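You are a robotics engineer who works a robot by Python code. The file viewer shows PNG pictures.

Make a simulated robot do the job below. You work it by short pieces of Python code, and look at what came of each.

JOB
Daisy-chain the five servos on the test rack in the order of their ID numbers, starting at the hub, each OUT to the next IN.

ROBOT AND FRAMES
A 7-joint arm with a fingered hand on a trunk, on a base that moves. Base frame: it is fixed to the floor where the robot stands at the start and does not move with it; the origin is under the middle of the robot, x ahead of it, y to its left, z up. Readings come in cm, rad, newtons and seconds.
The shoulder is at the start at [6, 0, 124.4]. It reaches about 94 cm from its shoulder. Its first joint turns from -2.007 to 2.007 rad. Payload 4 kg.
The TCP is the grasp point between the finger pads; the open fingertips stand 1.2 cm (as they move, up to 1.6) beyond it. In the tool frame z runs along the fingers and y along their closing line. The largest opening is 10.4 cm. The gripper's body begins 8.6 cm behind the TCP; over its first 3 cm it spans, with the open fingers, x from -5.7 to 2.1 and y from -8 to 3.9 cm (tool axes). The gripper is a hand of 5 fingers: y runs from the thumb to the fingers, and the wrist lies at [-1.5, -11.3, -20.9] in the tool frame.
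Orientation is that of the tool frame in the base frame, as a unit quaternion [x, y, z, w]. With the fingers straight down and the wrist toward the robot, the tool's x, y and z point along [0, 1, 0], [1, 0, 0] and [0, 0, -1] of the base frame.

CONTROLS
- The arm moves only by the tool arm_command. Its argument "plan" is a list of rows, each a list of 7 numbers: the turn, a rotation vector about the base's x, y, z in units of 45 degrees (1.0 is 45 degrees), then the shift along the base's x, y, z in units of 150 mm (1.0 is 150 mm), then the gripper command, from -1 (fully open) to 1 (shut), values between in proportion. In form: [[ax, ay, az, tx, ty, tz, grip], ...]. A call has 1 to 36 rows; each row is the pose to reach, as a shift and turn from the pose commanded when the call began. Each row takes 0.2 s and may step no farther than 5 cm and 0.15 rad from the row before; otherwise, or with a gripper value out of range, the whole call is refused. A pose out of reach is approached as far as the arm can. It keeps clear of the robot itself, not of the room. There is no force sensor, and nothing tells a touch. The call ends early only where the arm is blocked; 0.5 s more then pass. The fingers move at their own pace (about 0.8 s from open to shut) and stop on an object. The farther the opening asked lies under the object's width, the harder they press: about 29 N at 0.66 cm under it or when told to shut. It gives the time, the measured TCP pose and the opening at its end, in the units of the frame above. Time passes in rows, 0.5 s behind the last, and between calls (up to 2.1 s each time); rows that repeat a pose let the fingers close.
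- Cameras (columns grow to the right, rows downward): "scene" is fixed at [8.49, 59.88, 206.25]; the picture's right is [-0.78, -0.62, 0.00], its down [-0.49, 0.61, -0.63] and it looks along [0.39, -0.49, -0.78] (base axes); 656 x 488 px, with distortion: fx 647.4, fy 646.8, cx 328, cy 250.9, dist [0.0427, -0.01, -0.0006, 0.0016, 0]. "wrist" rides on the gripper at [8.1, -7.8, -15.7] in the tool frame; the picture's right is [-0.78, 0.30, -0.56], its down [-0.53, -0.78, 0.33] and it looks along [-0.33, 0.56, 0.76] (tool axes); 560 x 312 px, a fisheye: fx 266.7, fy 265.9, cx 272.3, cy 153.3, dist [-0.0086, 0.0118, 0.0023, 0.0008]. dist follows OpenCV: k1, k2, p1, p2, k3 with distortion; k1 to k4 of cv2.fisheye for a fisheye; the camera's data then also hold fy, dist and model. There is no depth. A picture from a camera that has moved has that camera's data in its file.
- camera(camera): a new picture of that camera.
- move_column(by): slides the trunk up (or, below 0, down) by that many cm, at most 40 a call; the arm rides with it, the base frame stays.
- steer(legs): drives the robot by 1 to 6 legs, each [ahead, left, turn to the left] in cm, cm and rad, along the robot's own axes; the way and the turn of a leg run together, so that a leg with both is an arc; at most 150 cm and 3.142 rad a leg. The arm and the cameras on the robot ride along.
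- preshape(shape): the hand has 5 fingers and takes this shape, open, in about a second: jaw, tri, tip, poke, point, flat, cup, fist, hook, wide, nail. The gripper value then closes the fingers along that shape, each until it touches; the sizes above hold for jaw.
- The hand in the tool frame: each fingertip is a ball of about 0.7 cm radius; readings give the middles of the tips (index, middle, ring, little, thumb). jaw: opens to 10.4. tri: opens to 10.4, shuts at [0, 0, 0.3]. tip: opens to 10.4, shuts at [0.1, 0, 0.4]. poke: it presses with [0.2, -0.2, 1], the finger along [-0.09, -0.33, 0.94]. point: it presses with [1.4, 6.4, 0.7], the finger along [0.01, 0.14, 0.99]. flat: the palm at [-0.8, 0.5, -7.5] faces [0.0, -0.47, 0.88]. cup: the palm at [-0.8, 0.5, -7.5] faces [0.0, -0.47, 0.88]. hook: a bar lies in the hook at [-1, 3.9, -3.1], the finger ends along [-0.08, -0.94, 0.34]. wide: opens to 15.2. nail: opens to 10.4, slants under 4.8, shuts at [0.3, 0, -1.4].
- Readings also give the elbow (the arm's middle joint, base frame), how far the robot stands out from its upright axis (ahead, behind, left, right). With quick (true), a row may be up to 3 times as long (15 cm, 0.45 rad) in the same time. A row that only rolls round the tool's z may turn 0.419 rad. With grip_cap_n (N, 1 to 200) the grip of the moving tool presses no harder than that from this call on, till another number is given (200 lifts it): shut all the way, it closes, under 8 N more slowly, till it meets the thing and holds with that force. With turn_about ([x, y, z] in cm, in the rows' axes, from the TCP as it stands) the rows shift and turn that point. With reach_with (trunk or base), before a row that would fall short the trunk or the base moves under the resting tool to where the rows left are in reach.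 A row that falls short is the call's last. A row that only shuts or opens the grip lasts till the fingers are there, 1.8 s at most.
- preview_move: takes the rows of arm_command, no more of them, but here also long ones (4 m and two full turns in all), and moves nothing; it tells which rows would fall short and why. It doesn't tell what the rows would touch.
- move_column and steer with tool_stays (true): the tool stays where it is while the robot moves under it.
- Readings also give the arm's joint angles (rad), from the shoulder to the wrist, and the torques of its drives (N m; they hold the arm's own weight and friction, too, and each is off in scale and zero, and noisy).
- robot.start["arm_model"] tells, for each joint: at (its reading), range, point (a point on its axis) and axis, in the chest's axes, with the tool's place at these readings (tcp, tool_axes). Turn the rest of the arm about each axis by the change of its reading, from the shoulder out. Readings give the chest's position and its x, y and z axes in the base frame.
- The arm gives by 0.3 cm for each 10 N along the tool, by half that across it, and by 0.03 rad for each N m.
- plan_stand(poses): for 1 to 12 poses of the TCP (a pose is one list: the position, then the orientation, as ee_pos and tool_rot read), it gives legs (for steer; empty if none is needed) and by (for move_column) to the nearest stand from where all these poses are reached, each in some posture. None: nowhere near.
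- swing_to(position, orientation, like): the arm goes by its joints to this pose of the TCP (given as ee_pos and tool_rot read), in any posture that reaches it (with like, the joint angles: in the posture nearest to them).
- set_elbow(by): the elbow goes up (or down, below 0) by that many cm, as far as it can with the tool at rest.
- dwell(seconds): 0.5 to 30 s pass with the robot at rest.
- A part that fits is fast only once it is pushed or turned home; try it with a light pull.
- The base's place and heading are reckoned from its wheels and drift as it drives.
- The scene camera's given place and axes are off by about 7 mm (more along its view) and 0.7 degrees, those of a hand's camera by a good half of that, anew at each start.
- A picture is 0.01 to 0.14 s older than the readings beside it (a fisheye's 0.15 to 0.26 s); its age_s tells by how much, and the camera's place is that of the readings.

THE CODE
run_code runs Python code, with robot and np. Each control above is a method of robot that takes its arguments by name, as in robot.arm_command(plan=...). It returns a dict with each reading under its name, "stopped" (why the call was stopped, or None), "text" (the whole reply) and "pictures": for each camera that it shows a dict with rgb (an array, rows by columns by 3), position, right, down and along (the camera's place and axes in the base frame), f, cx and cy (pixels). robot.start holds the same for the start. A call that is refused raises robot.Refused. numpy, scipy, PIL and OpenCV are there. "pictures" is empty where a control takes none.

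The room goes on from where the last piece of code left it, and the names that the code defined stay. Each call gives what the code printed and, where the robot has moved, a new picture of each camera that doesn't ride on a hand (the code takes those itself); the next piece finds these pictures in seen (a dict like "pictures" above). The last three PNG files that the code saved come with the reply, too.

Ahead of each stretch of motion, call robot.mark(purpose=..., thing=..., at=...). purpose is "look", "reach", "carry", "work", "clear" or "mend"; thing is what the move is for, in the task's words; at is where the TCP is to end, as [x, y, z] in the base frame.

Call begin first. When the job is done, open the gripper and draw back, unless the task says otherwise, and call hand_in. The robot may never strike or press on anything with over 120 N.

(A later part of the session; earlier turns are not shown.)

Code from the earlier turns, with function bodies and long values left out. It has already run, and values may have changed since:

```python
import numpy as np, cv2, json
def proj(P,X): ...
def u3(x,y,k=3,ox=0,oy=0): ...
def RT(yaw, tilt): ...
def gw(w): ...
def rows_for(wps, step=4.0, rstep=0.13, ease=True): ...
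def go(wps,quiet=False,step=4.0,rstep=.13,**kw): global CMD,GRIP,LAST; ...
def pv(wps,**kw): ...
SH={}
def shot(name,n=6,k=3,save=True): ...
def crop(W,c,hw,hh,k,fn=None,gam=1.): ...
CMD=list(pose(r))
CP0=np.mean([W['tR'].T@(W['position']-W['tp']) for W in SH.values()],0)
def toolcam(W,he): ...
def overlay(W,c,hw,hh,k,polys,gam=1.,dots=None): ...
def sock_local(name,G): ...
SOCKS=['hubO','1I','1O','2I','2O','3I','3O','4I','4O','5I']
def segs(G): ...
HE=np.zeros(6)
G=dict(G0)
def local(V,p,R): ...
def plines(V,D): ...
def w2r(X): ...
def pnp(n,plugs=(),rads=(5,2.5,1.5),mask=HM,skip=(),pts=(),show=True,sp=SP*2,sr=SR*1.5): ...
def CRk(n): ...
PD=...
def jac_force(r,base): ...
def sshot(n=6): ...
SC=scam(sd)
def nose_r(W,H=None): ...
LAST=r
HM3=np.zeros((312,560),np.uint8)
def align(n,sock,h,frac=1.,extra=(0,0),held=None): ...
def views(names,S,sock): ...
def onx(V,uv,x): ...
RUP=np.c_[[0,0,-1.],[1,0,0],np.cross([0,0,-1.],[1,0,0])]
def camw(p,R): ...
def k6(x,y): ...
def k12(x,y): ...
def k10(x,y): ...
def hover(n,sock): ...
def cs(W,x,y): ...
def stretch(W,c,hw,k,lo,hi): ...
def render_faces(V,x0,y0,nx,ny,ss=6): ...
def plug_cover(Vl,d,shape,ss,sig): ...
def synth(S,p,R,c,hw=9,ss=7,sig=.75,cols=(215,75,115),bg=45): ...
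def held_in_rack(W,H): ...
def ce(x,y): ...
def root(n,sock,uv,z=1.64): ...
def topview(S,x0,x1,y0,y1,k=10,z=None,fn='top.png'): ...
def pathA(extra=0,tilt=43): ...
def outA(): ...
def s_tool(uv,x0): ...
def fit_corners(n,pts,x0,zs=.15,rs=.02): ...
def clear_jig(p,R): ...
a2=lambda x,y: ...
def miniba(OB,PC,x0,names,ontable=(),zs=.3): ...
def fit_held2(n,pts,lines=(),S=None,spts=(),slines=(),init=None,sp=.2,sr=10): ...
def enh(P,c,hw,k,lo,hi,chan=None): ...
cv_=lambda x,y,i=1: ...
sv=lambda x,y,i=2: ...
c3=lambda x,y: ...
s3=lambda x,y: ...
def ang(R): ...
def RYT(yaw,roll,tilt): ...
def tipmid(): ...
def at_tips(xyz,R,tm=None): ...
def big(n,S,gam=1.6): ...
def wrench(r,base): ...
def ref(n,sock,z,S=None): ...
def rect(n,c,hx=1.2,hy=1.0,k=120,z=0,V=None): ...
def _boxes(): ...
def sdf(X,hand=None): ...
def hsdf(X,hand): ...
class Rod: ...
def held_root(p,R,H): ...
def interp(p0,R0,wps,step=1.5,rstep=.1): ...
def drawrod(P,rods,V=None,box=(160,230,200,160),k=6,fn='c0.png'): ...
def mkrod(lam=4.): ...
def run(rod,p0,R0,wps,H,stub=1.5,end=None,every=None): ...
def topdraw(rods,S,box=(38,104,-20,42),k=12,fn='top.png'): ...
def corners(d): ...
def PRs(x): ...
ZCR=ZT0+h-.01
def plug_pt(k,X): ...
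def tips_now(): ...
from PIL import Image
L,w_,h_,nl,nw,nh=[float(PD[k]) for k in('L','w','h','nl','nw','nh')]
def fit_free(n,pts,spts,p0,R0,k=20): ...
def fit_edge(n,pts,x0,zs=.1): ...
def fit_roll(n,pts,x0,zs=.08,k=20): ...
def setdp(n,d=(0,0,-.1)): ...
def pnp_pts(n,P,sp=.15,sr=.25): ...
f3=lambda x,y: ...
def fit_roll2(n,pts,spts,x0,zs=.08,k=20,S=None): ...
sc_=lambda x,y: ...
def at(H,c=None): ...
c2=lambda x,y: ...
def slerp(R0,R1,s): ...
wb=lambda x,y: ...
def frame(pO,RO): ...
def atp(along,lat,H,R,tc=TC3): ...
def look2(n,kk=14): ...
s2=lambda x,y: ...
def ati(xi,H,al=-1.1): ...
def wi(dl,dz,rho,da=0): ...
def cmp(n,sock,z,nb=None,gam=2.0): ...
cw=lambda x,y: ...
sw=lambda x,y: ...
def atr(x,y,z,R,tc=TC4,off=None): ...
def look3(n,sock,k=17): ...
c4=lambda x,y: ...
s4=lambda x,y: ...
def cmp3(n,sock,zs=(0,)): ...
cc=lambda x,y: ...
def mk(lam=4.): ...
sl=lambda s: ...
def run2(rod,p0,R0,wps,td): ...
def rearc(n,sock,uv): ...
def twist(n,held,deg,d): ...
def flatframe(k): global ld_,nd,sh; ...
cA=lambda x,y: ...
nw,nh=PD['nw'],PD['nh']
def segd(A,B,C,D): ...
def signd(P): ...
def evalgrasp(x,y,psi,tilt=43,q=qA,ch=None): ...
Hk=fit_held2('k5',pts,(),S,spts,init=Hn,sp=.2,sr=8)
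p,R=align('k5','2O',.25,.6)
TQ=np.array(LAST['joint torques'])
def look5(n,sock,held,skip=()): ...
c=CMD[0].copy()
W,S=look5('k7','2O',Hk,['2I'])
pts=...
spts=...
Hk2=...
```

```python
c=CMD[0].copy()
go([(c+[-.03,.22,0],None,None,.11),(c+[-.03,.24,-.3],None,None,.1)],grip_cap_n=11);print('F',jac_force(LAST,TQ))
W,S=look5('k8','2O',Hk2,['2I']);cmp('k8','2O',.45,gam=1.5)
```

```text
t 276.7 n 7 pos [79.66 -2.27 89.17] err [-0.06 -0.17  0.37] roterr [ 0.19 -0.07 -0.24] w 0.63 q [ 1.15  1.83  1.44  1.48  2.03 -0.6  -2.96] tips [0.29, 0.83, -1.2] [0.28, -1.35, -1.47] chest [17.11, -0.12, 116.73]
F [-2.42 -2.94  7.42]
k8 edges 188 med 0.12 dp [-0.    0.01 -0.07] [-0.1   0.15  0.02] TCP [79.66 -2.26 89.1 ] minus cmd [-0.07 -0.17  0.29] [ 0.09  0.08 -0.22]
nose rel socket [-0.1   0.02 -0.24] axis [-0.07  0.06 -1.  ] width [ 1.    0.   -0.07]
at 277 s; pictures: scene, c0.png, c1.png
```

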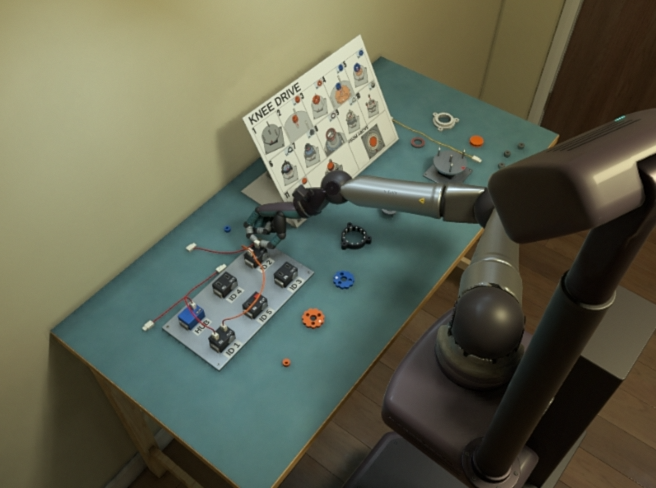

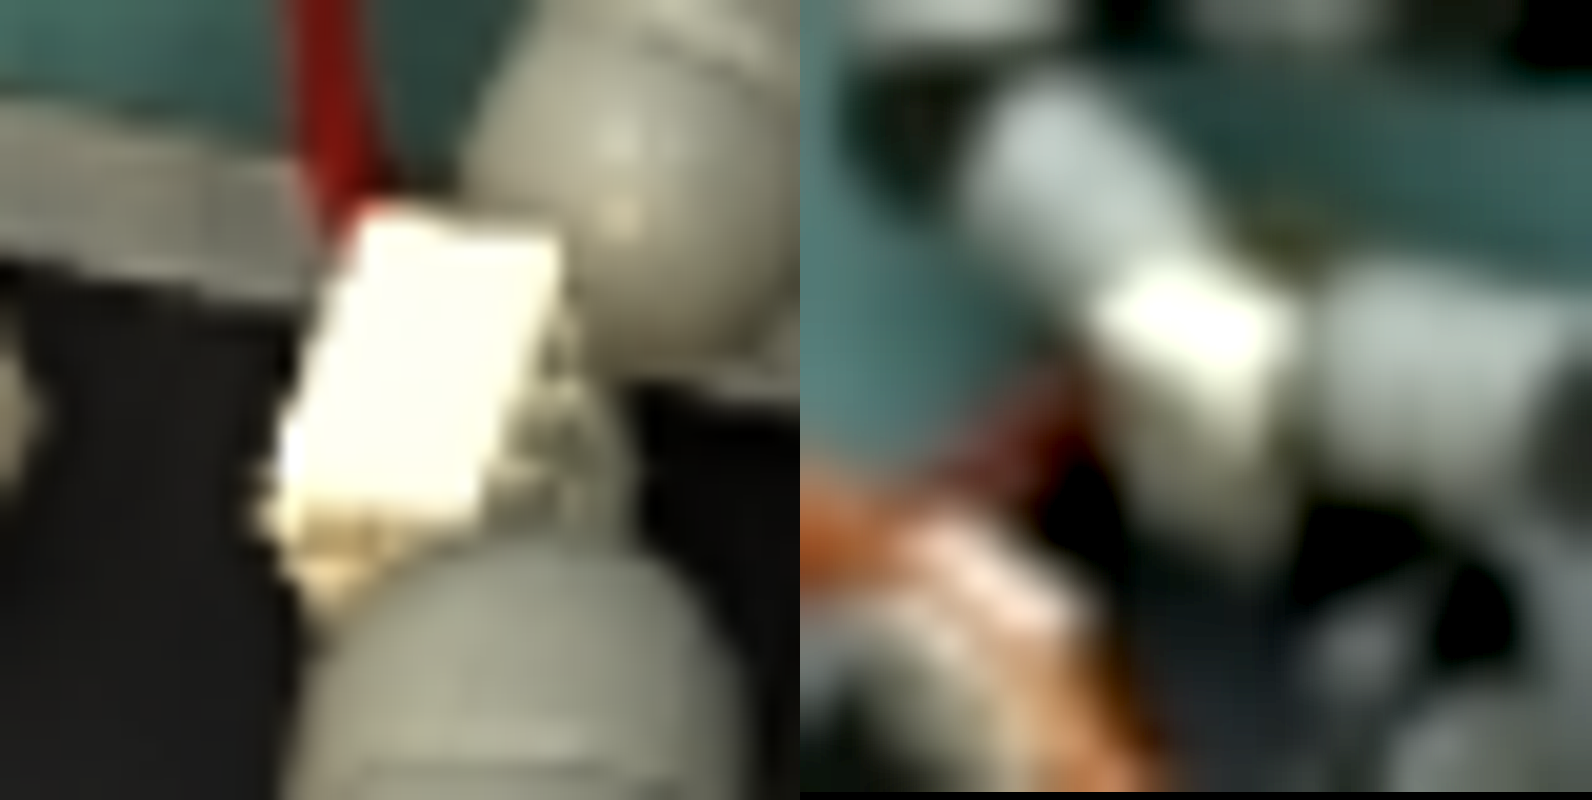

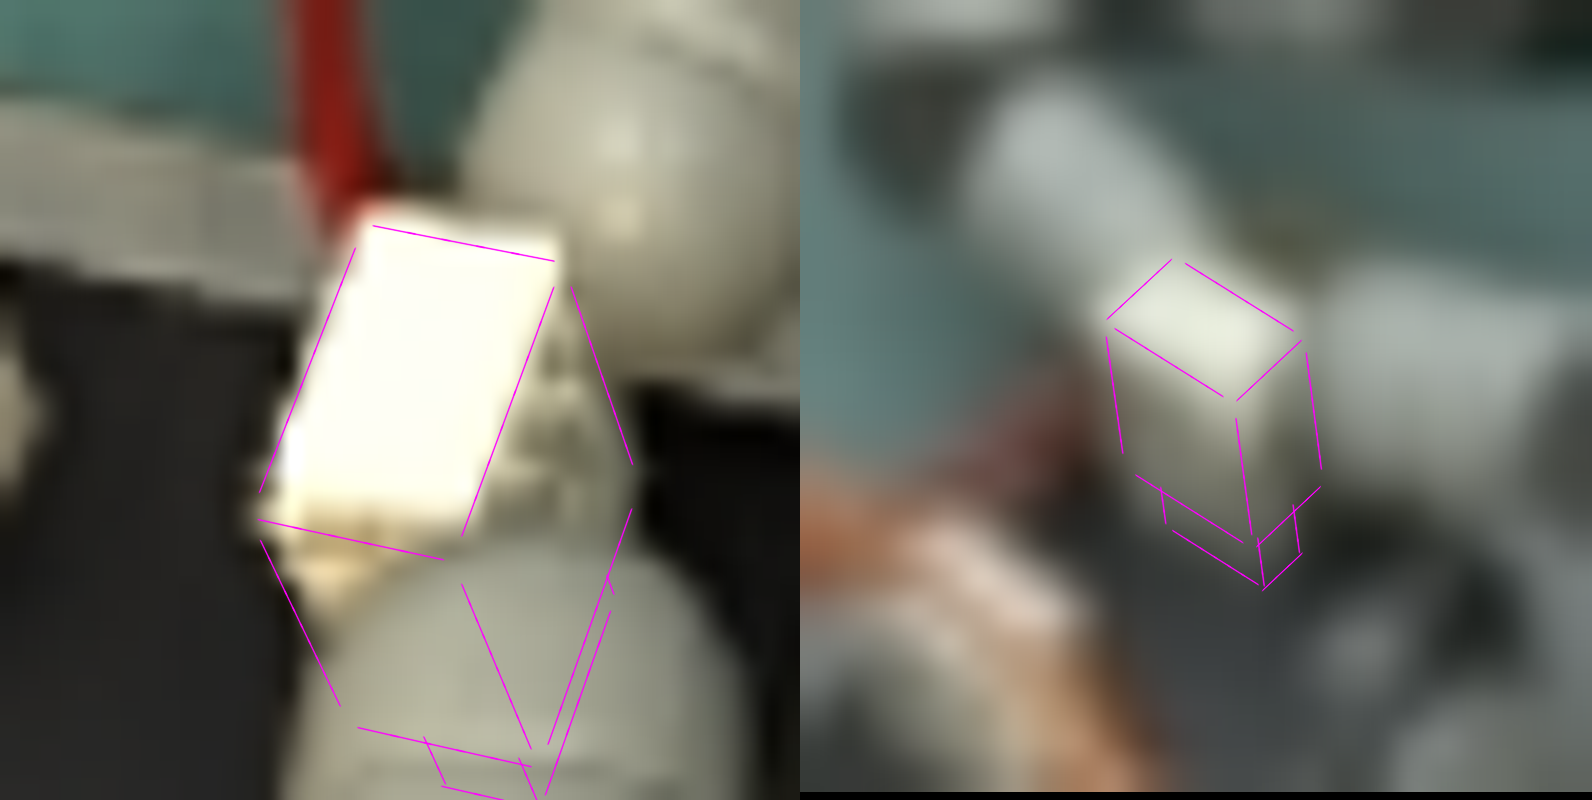

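```python
p,R=twist('k8',Hk2,-4,(-.06,0,0))
go([(p,R,None),(p+[0,0,-.42],R,None,.11)],rstep=.04,grip_cap_n=14);print('F',jac_force(LAST,TQ))
W,S=look5('k9','2O',Hk2,['2I']);cmp('k9','2O',.2,gam=1.5)
```

```text
t 278.4 n 6 pos [79.63 -2.39 88.61] err [-0.05 -0.27  0.23] roterr [ 0.    0.16 -0.1 ] w 0.64 q [ 1.17  1.79  1.38  1.52  1.98 -0.51 -2.85] tips [0.38, 0.86, -1.42] [0.36, -1.29, -1.46] chest [17.14, -0.11, 116.73]
F [ 0.14 -1.5   8.11]
k9 edges 176 med 0.12 dp [0.03 0.11 0.2 ] [0.06 0.05 0.04] TCP [79.66 -2.28 88.81] minus cmd [-0.02 -0.16  0.43] [ 0.07  0.21 -0.06]
nose rel socket [-0.12  0.03 -0.53] axis [-0.06  0.06 -1.  ] width [ 1.   -0.06 -0.07]
at 278 s; pictures: scene, c0.png, c1.png
```

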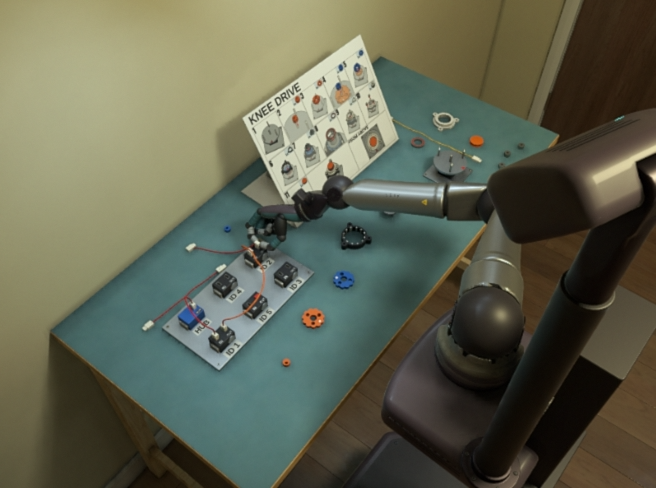

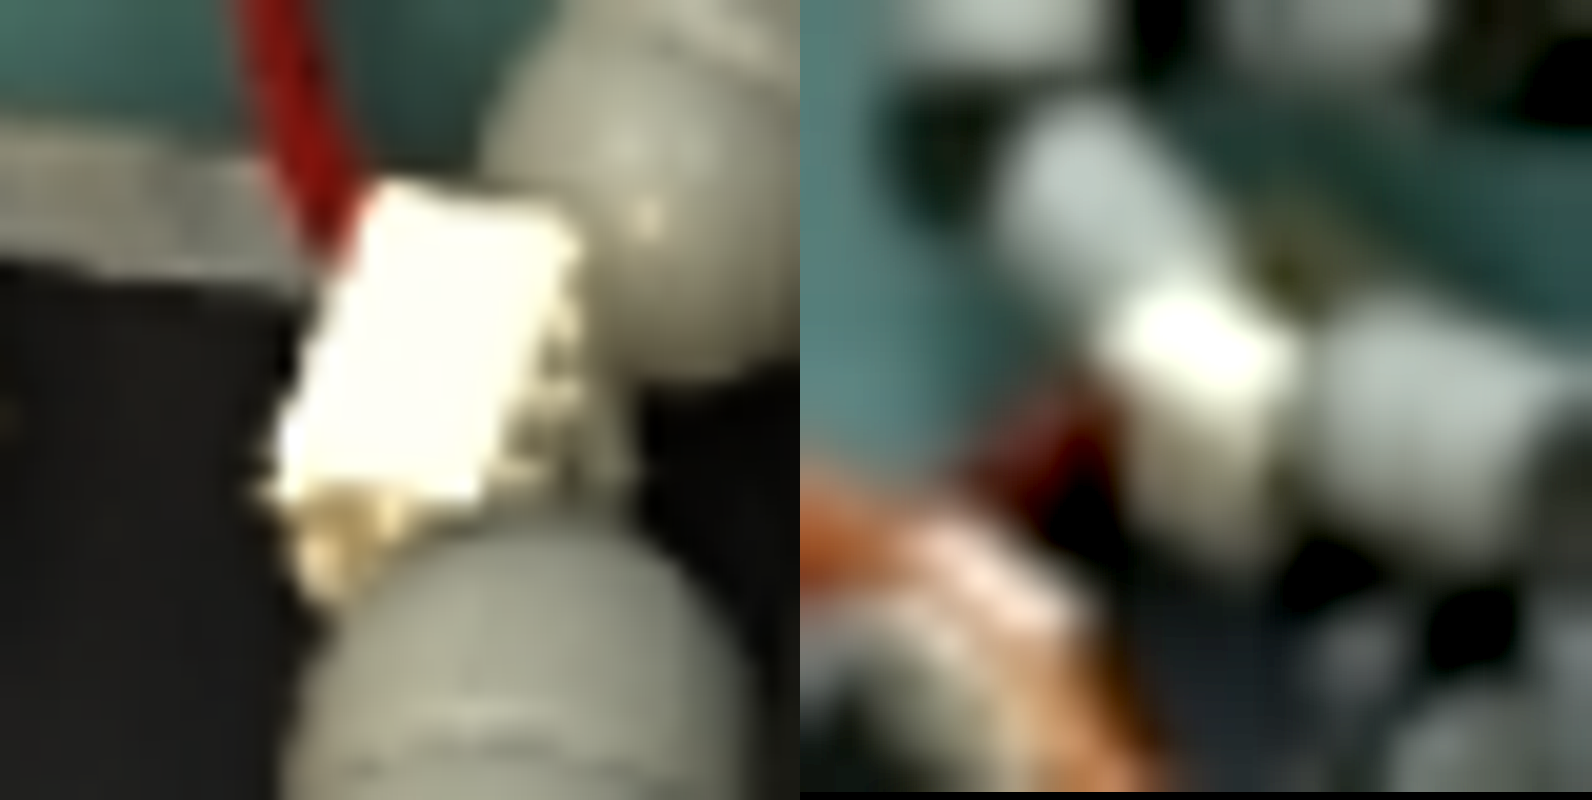

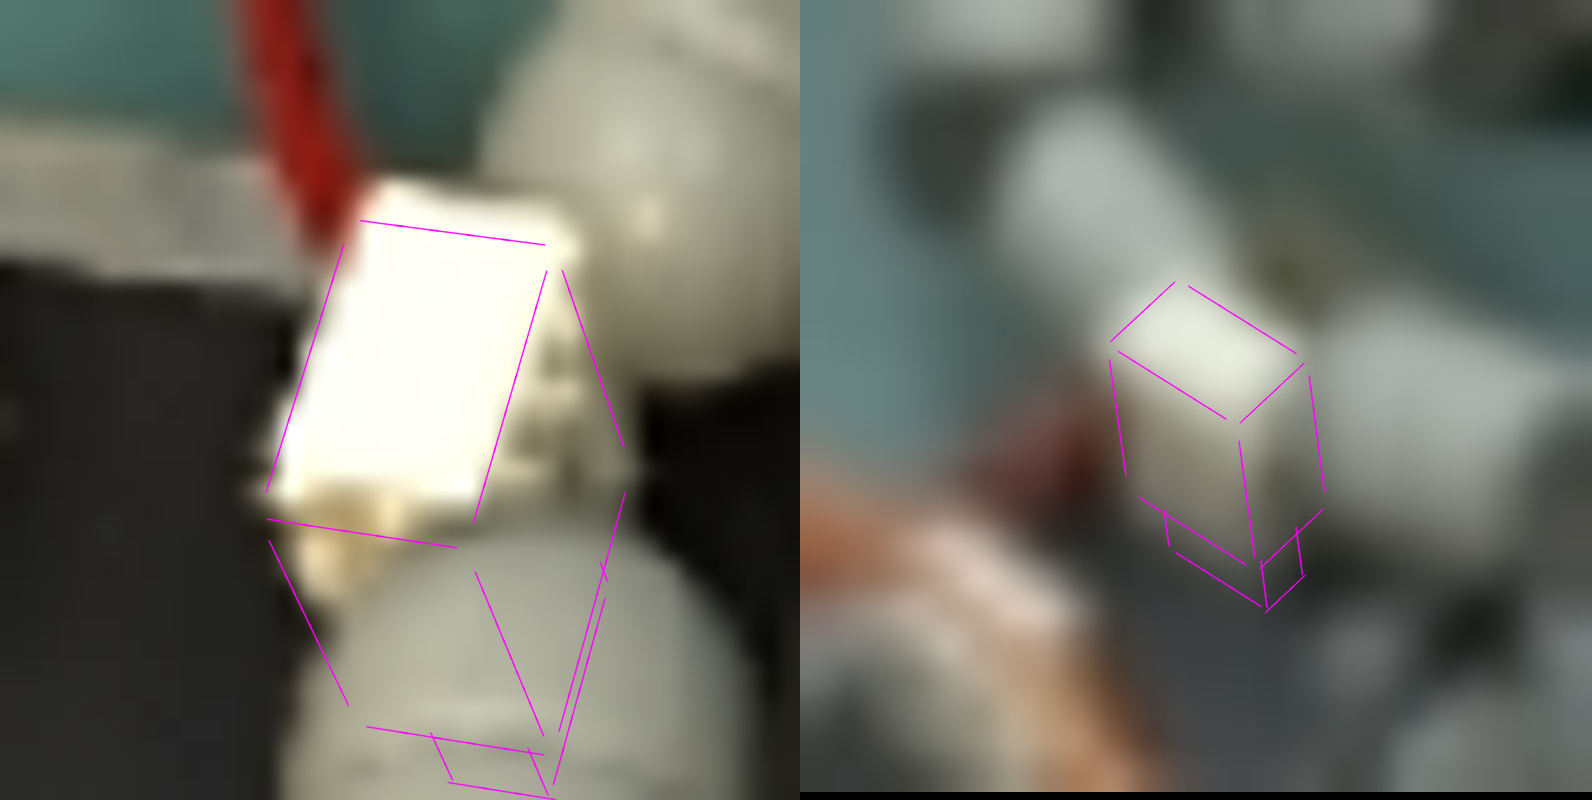

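```python
c=CMD[0].copy()
go([(c+[-.1,0,-.6],None,None,.12)],grip_cap_n=15);print('F',jac_force(LAST,TQ))
W,S=look5('k10','2O',Hk2,['2I']);cmp('k10','2O',0,gam=1.5)
```

```text
t 279.7 n 6 pos [79.73 -2.44 88.33] err [ 0.15 -0.32  0.55] roterr [ 0.11 -0.03 -0.27] w 0.69 q [ 1.17  1.8   1.38  1.52  1.97 -0.51 -2.86] tips [0.38, 0.86, -1.42] [0.33, -1.31, -1.64] chest [16.98, -0.22, 116.7]
F [-2.2  -2.23 13.84]
k10 edges 176 med 0.11 dp [-0.1   0.14  0.12] [-0.02  0.12  0.14] TCP [79.63 -2.3  88.45] minus cmd [ 0.04 -0.18  0.67] [ 0.08  0.09 -0.13]
nose rel socket [-0.16  0.02 -0.89] axis [-0.06  0.06 -1.  ] width [ 1.   -0.06 -0.07]
at 280 s; pictures: scene, c0.png, c1.png
```

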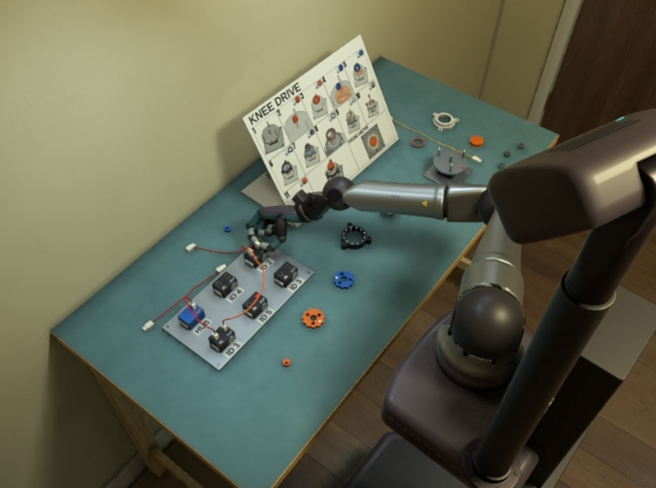

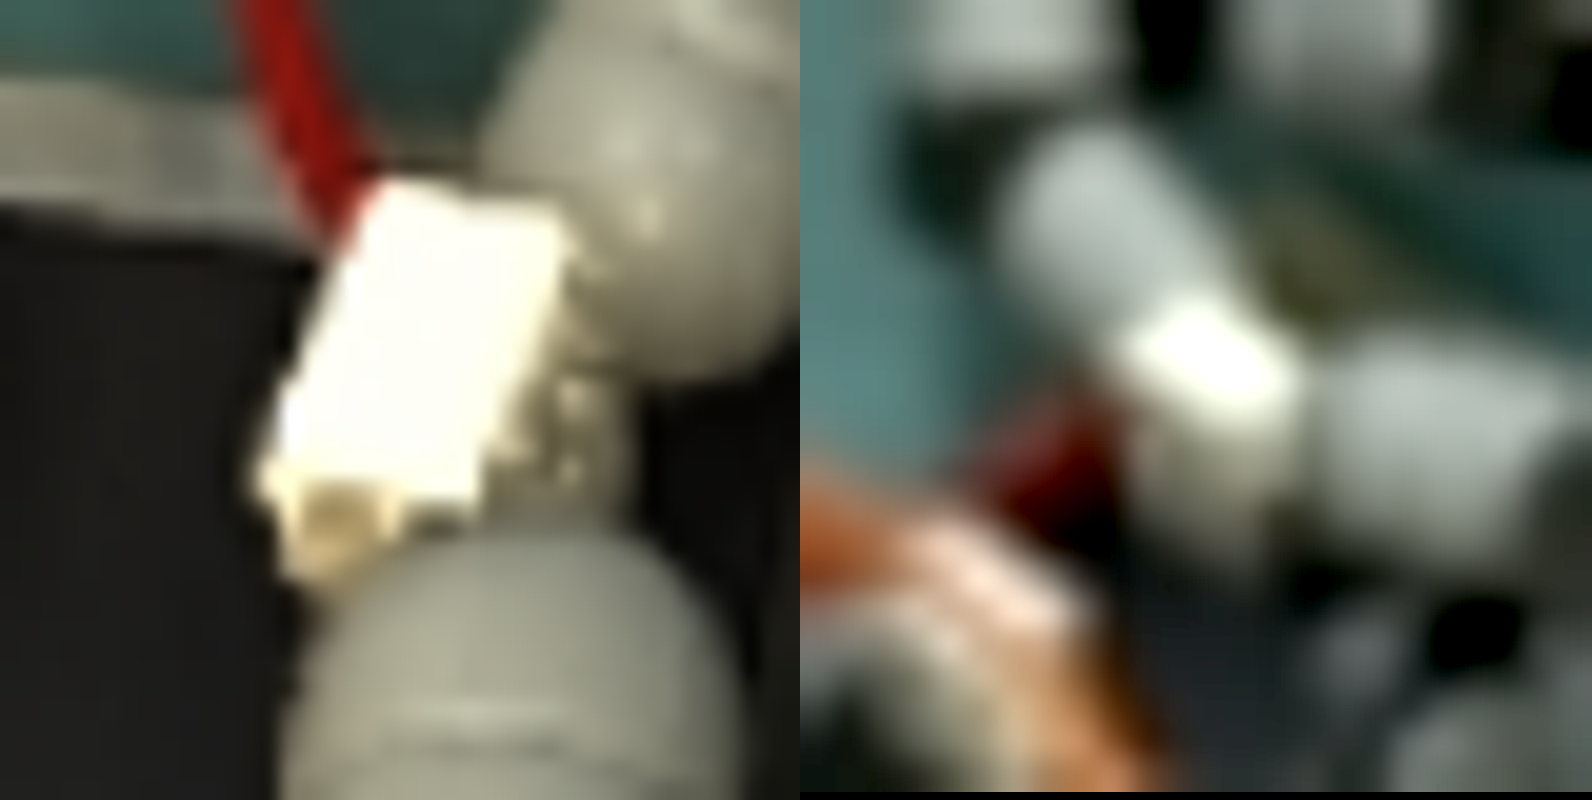

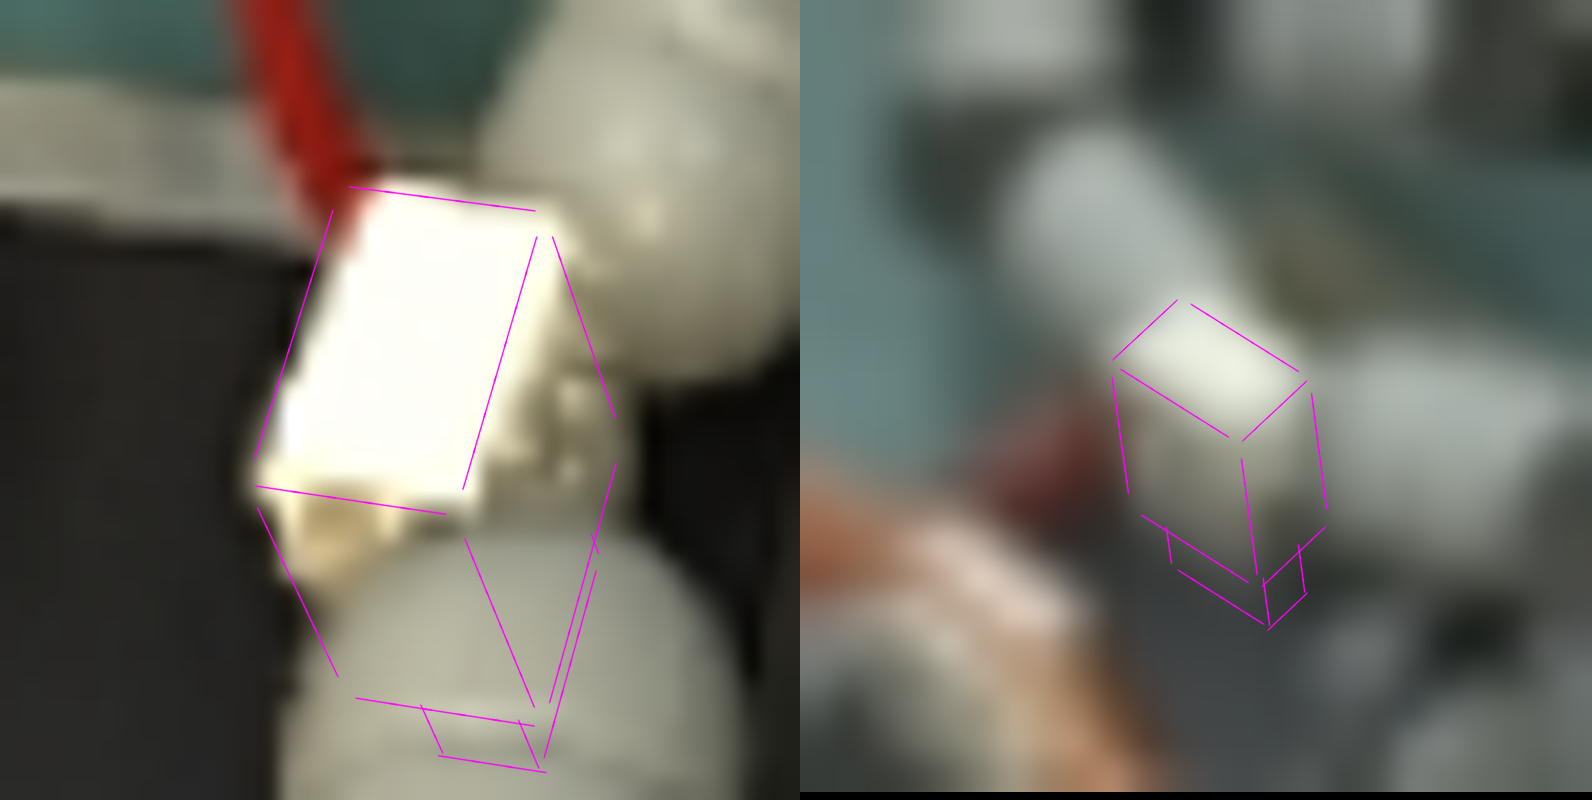

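```python
W=SH['k10'];S=W['S']
Image.fromarray(np.hstack([np.array(crop(W,(247,108),20,20,20,gam=1.8)),np.array(crop(S,(192,247),10,10,40,gam=1.2))])).save('c0.png')
Image.fromarray(W['rgb'].astype(np.uint8)).resize((1120,624),Image.BICUBIC).save('w.png')
```

```text
at 280 s; pictures: c0.png, w.png
```

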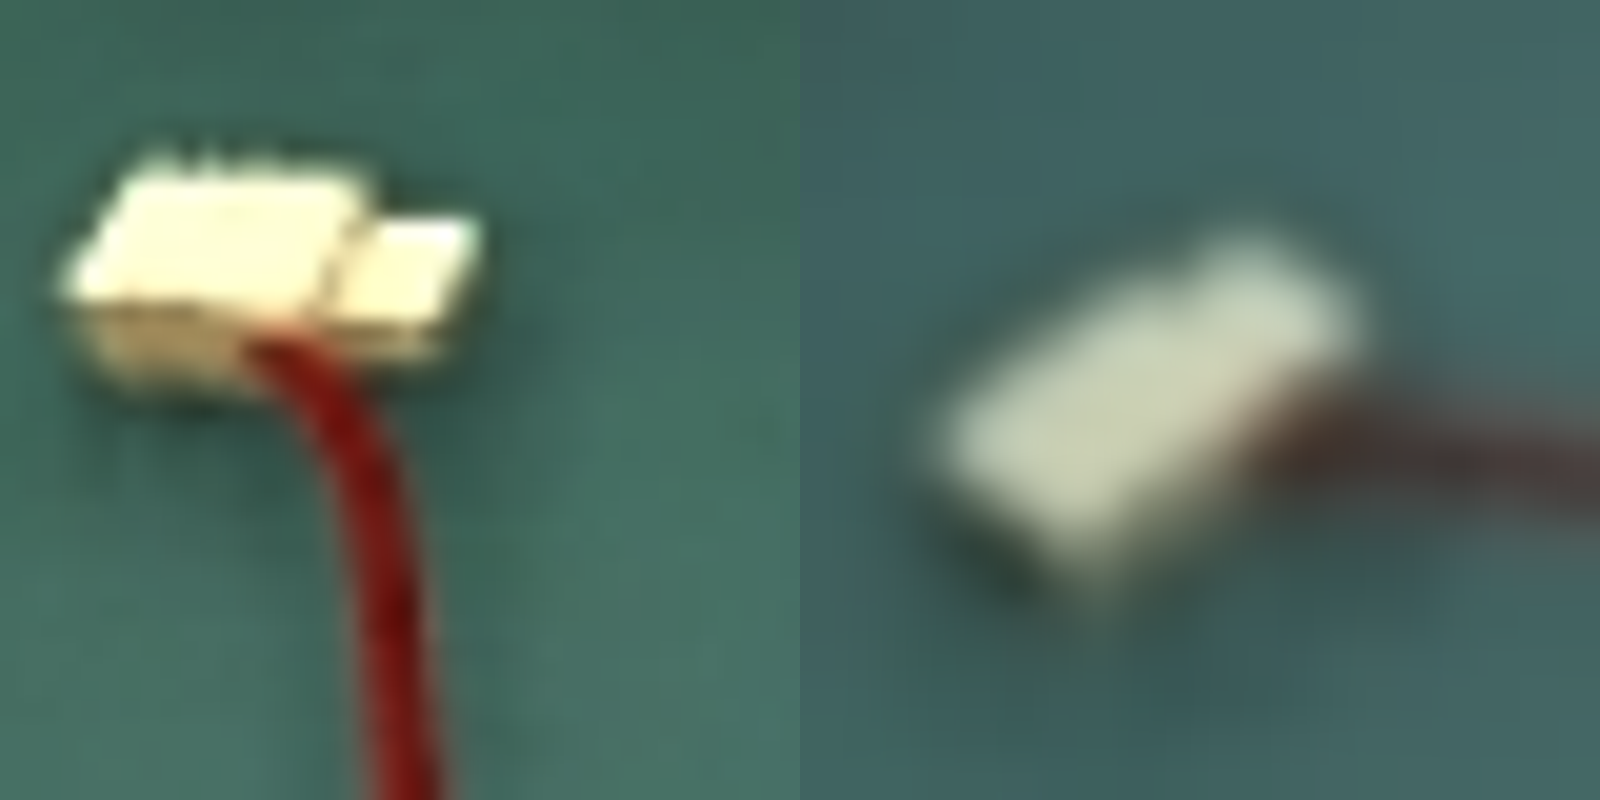

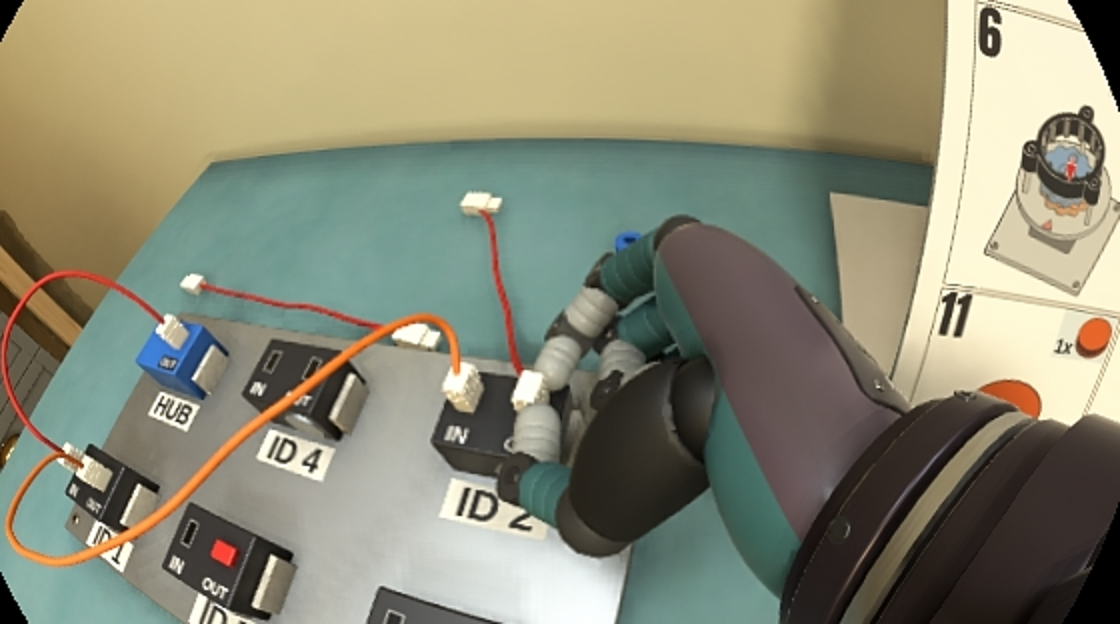

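```python
cA=lambda x,y:u3(x,y,20,227,88)
pts=[((-L,w_,h_),cA(130,168)),((-L,-w_,h_),cA(58,302)),((0,w_,h_),cA(378,170)),((nl,nw,nh),cA(484,215)),((nl,-nw,nh),cA(432,322)),((-L,-w_,-h_),cA(105,385))]
x0=[*w2r(np.array([92.5,6,85.4]))[:2],np.radians(-80),ZCR,0,0]
pO,RO=fit_roll2('k10',pts,[],x0,zs=.03,S=S)
sh,nd,ld_=frame(pO,RO);psi=np.degrees(np.arctan2(nd[1],nd[0]));R=RT(psi+90,43);OFF3=np.array([0,0,-.1]);ph=atp(-1.2,.2,3.2,R)
print('camera',atp(-1.2,.2,.75,R)+R@CP0,'wrist',atp(-1.2,.2,.75,R)+R@[-1.5,-11.3,-20.9])
c=CMD[0].copy()
wps=[(c+[0,0,-.2],None,None),(c+[0,0,1.],None,None),(None,None,gw(2.1)),(c+[0,-1.2,4],None,None,1.6),((82,-2,98),RT(0,-30),None),((89,4,97),RT(8,15),None),(ph+[0,0,3],RT(psi+90,40),None),(ph,R,None,1.5)]
pv(wps,rstep=.14)
```

```text
res [ 0.   0.1  0.3 -0.2  0.9 -0.  -0.7  0.4 -0.4 -0.   0.2 -0.1 -0.3 -0.1] world [93.66  5.36 85.47] psi -89.31773679870153 pitch roll [0.25 4.06]
tips in plug [  8.26 -12.94   5.19   8.39 -15.1    5.48] | along, lateral, height [  8.28 -13.28   4.64   8.41 -15.45   4.77]
camera [85.95 21.88 90.96] wrist [ 82.47  18.4  101.36]
21 every row is in reach
fingertips at the last pose, as now bent (base frame): [[94.7, 6.7, 88.1], [93.6, 8.9, 92.2], [93.4, 8.0, 93.8], [93.2, 7.5, 95.0], [92.5, 6.7, 88.3]]
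at 280 s; pictures: scene, c1.png
```

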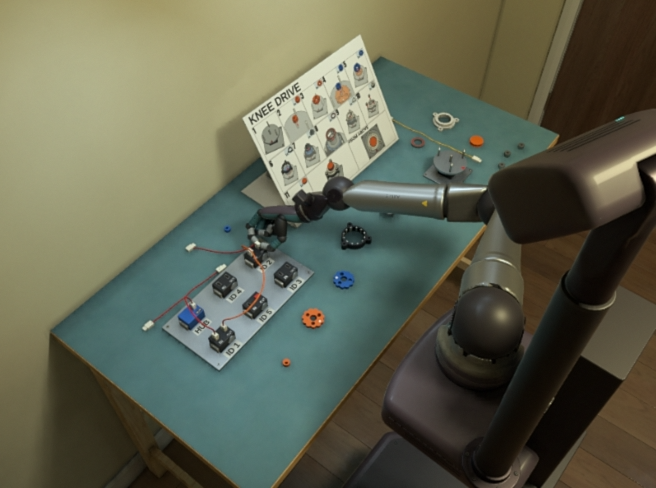

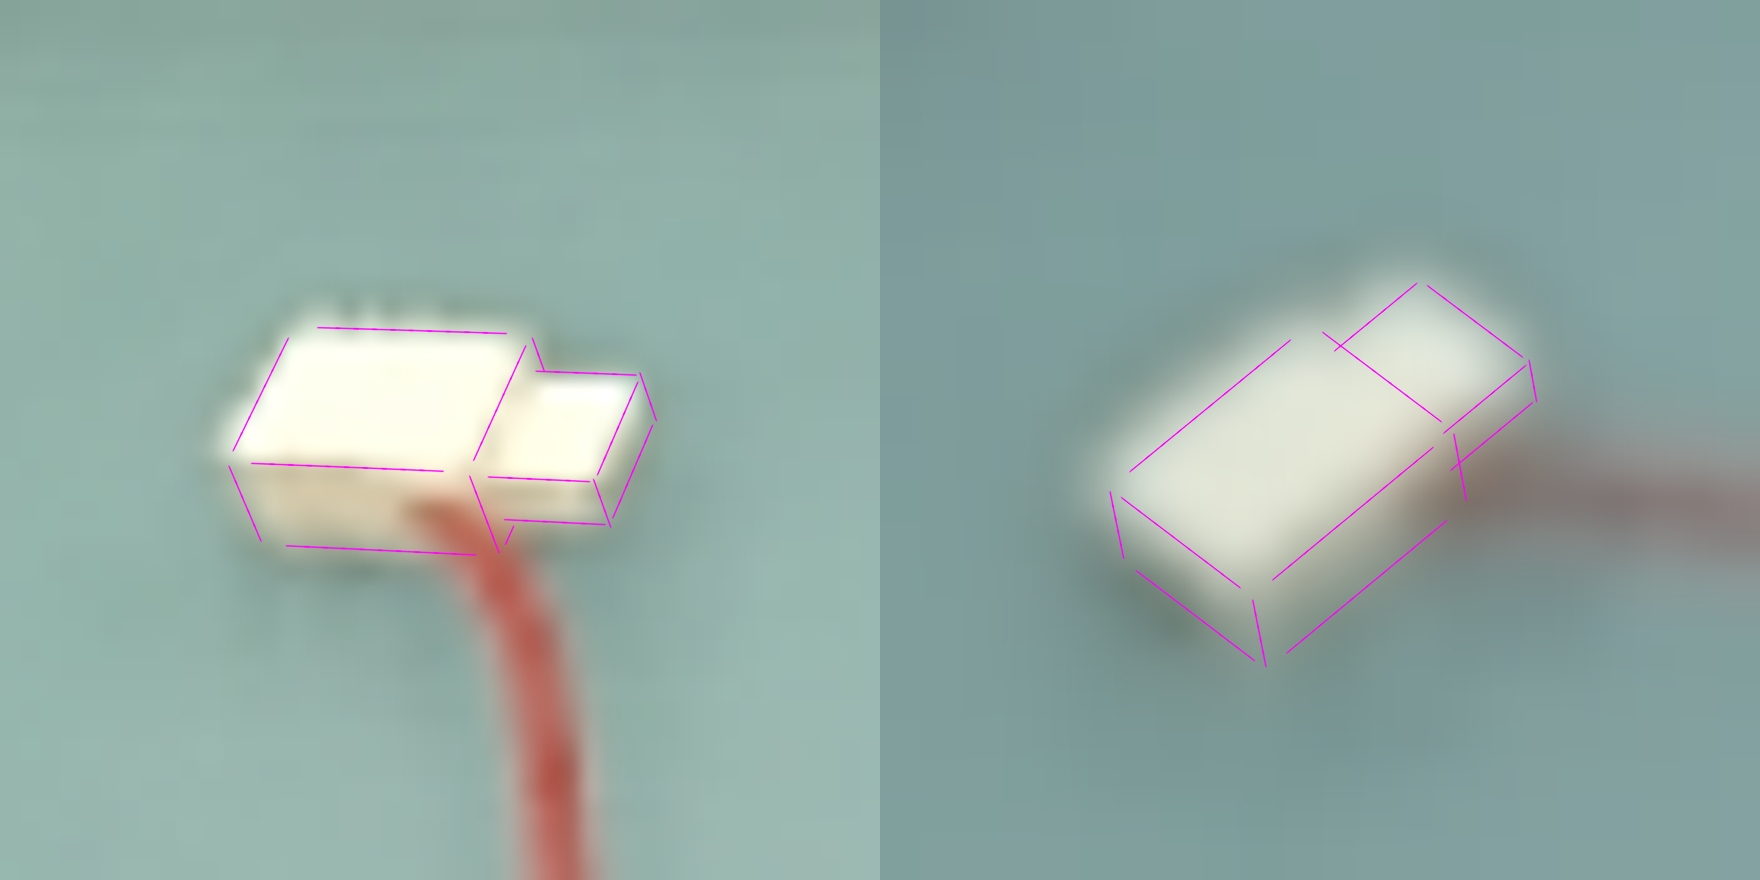

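```python
psi=-90.;nd=np.array([0,-1.,0]);ld_=np.array([1.,0,0]);R=RT(0,46);ph=atp(-1.2,.2,3.2,R);c=CMD[0].copy()
go([(c+[0,0,-.2],None,None)],grip_cap_n=16);print('F',jac_force(LAST,TQ))
robot.mark(purpose='clear',thing='red plug in ID 2 OUT',at=[float(x) for x in c+[0,-1.2,4]])
go([(c+[0,0,.9],None,None),(None,None,gw(2.1)),(c+[0,-1.2,4.2],None,None,1.6)],grip_cap_n=6)
W=shot('k11',n=10,save=False);pnp('k11',mask=HM3,skip=['2I','2O'],show=False);V=CRk('k11');S=sshot(12)
uv=proj(V,sock_local('2O',G)+[0,1.3,1])[0];pl=lambda V:plines(local(V,sock_local('2O',G),RUP),PD)+plines(local(V,sock_local('2I',G),RUP),PD)
Image.fromarray(np.hstack([overlay(W,uv,32,24,15,pl(V),gam=1.3),overlay(S,proj(SC,sock_local('2O',G)+[0,1.3,1])[0],12,12,30,pl(SC),gam=.8)])).save('c0.png')
```

```text
t 280.2 n 1 pos [79.65 -2.36 88.27] err [ 0.07 -0.24  0.69] roterr [ 0.11 -0.03 -0.27] w 0.69 q [ 1.17  1.8   1.38  1.52  1.97 -0.51 -2.86] tips [0.38, 0.86, -1.42] [0.41, -1.26, -1.58] chest [16.97, -0.22, 116.7]
F [-0.08 -2.2  15.48]
t 282.2 n 5 pos [79.46 -3.27 91.79] err [-0.12  0.05 -0.19] roterr [ 0.01  0.37 -0.18] w 2.3 q [ 1.19  1.75  1.42  1.55  1.99 -0.56 -2.82] tips [0.27, 1.79, -1.35] [0.23, -1.93, -1.66] chest [17.19, -0.06, 116.81]
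k11 edges 176 med 0.12 dp [ 0.03  0.03 -0.1 ] [-0.07  0.05  0.1 ] TCP [79.49 -3.24 91.69] minus cmd [-0.09  0.08 -0.3 ] [-0.06  0.42 -0.08]
at 282 s; pictures: scene, c0.png
```

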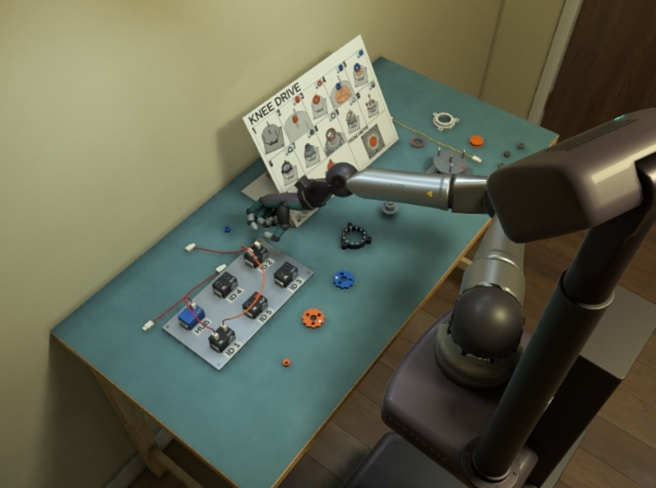

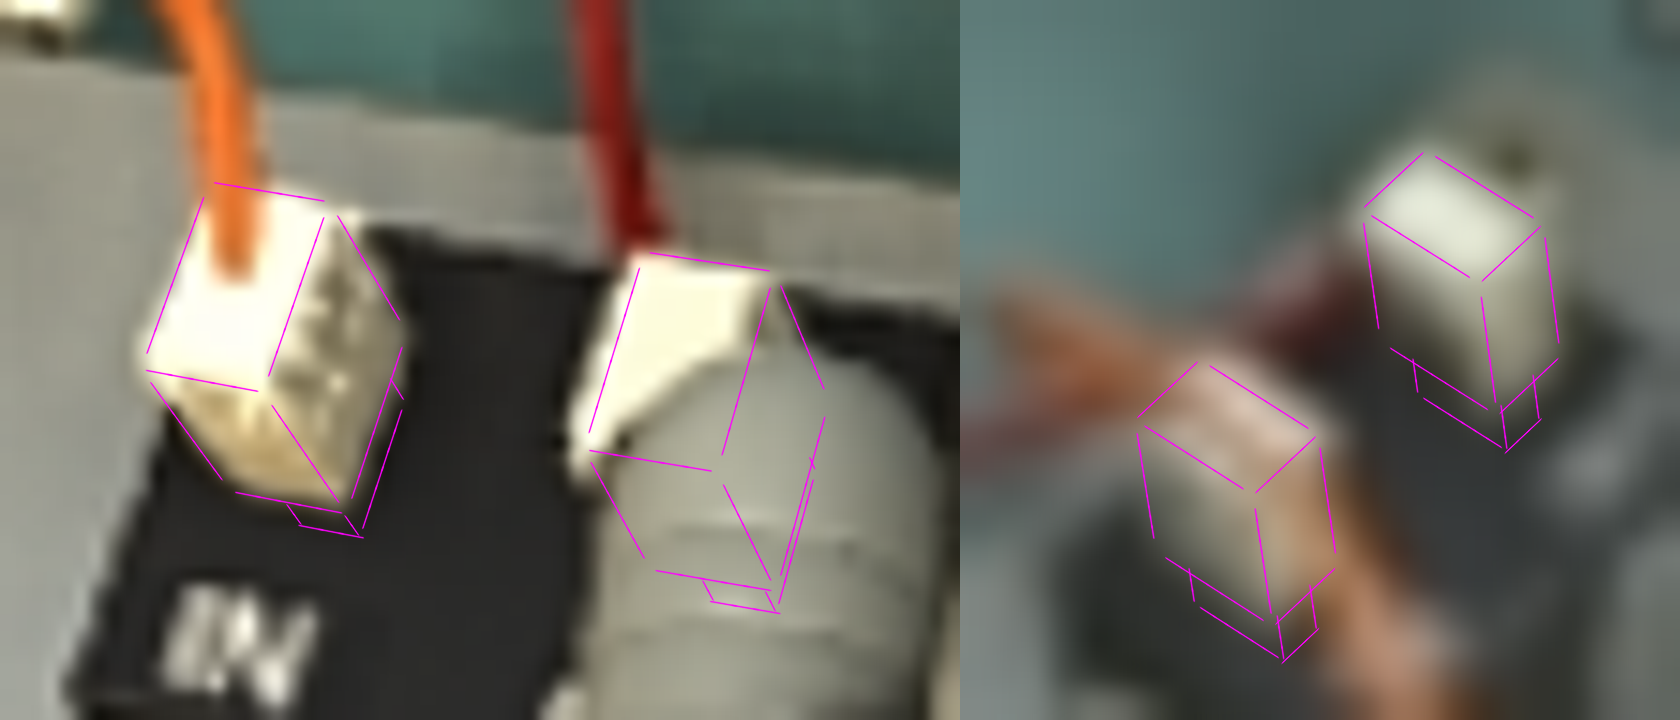

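```python
robot.mark(purpose='reach',thing='red lead A, second plug',at=[float(x) for x in atp(-1.2,.2,.75,R)])
wps=[((82,-2.5,97.5),RT(-1,-28),None),((89,4,97),RT(0,15),None),(ph+[-.3,0,3],RT(0,42),None),(ph,R,None,1.5)]
rows=rows_for(wps,rstep=.14)[0];t=robot.preview_move(plan=rows)['text'];print(len(rows),t[:100])
if t.startswith('every'):
    go(wps,rstep=.14);W=shot('l0',n=10,k=2);pnp('l0',mask=HM3,skip=SOCKS,show=False);V=local(CRk('l0'),pO,RO);uv=proj(V,[-.5,0,0])[0];print(uv)
    Image.fromarray(np.hstack([np.array(crop(W,uv,20,20,20,gam=1.)),overlay(W,uv,20,20,20,plines(V,PD),gam=.8)])).save('c0.png')
```

```text
16 every row is in reach
fingertips at the last pose, as now bent (base frame): [[95.7, 6.6, 88.2], [93
t 286.7 n 16 pos [93.86  5.39 87.44] err [-0.07  0.06 -0.12] roterr [ 0.23  0.05 -0.29] w 2.3 q [-0.05  1.45  0.67  0.85  1.23 -1.15 -2.24] tips [0.27, 1.79, -1.35] [0.23, -1.93, -1.66] chest [17.28, 0.18, 116.6]
l0 edges 0 med None dp [0. 0. 0.] [0. 0. 0.] TCP [93.86  5.39 87.44] minus cmd [-0.07  0.06 -0.12] [ 0.23  0.05 -0.29]
[238.04 196.08]
at 287 s; pictures: scene, w_l0.png, c0.png
```

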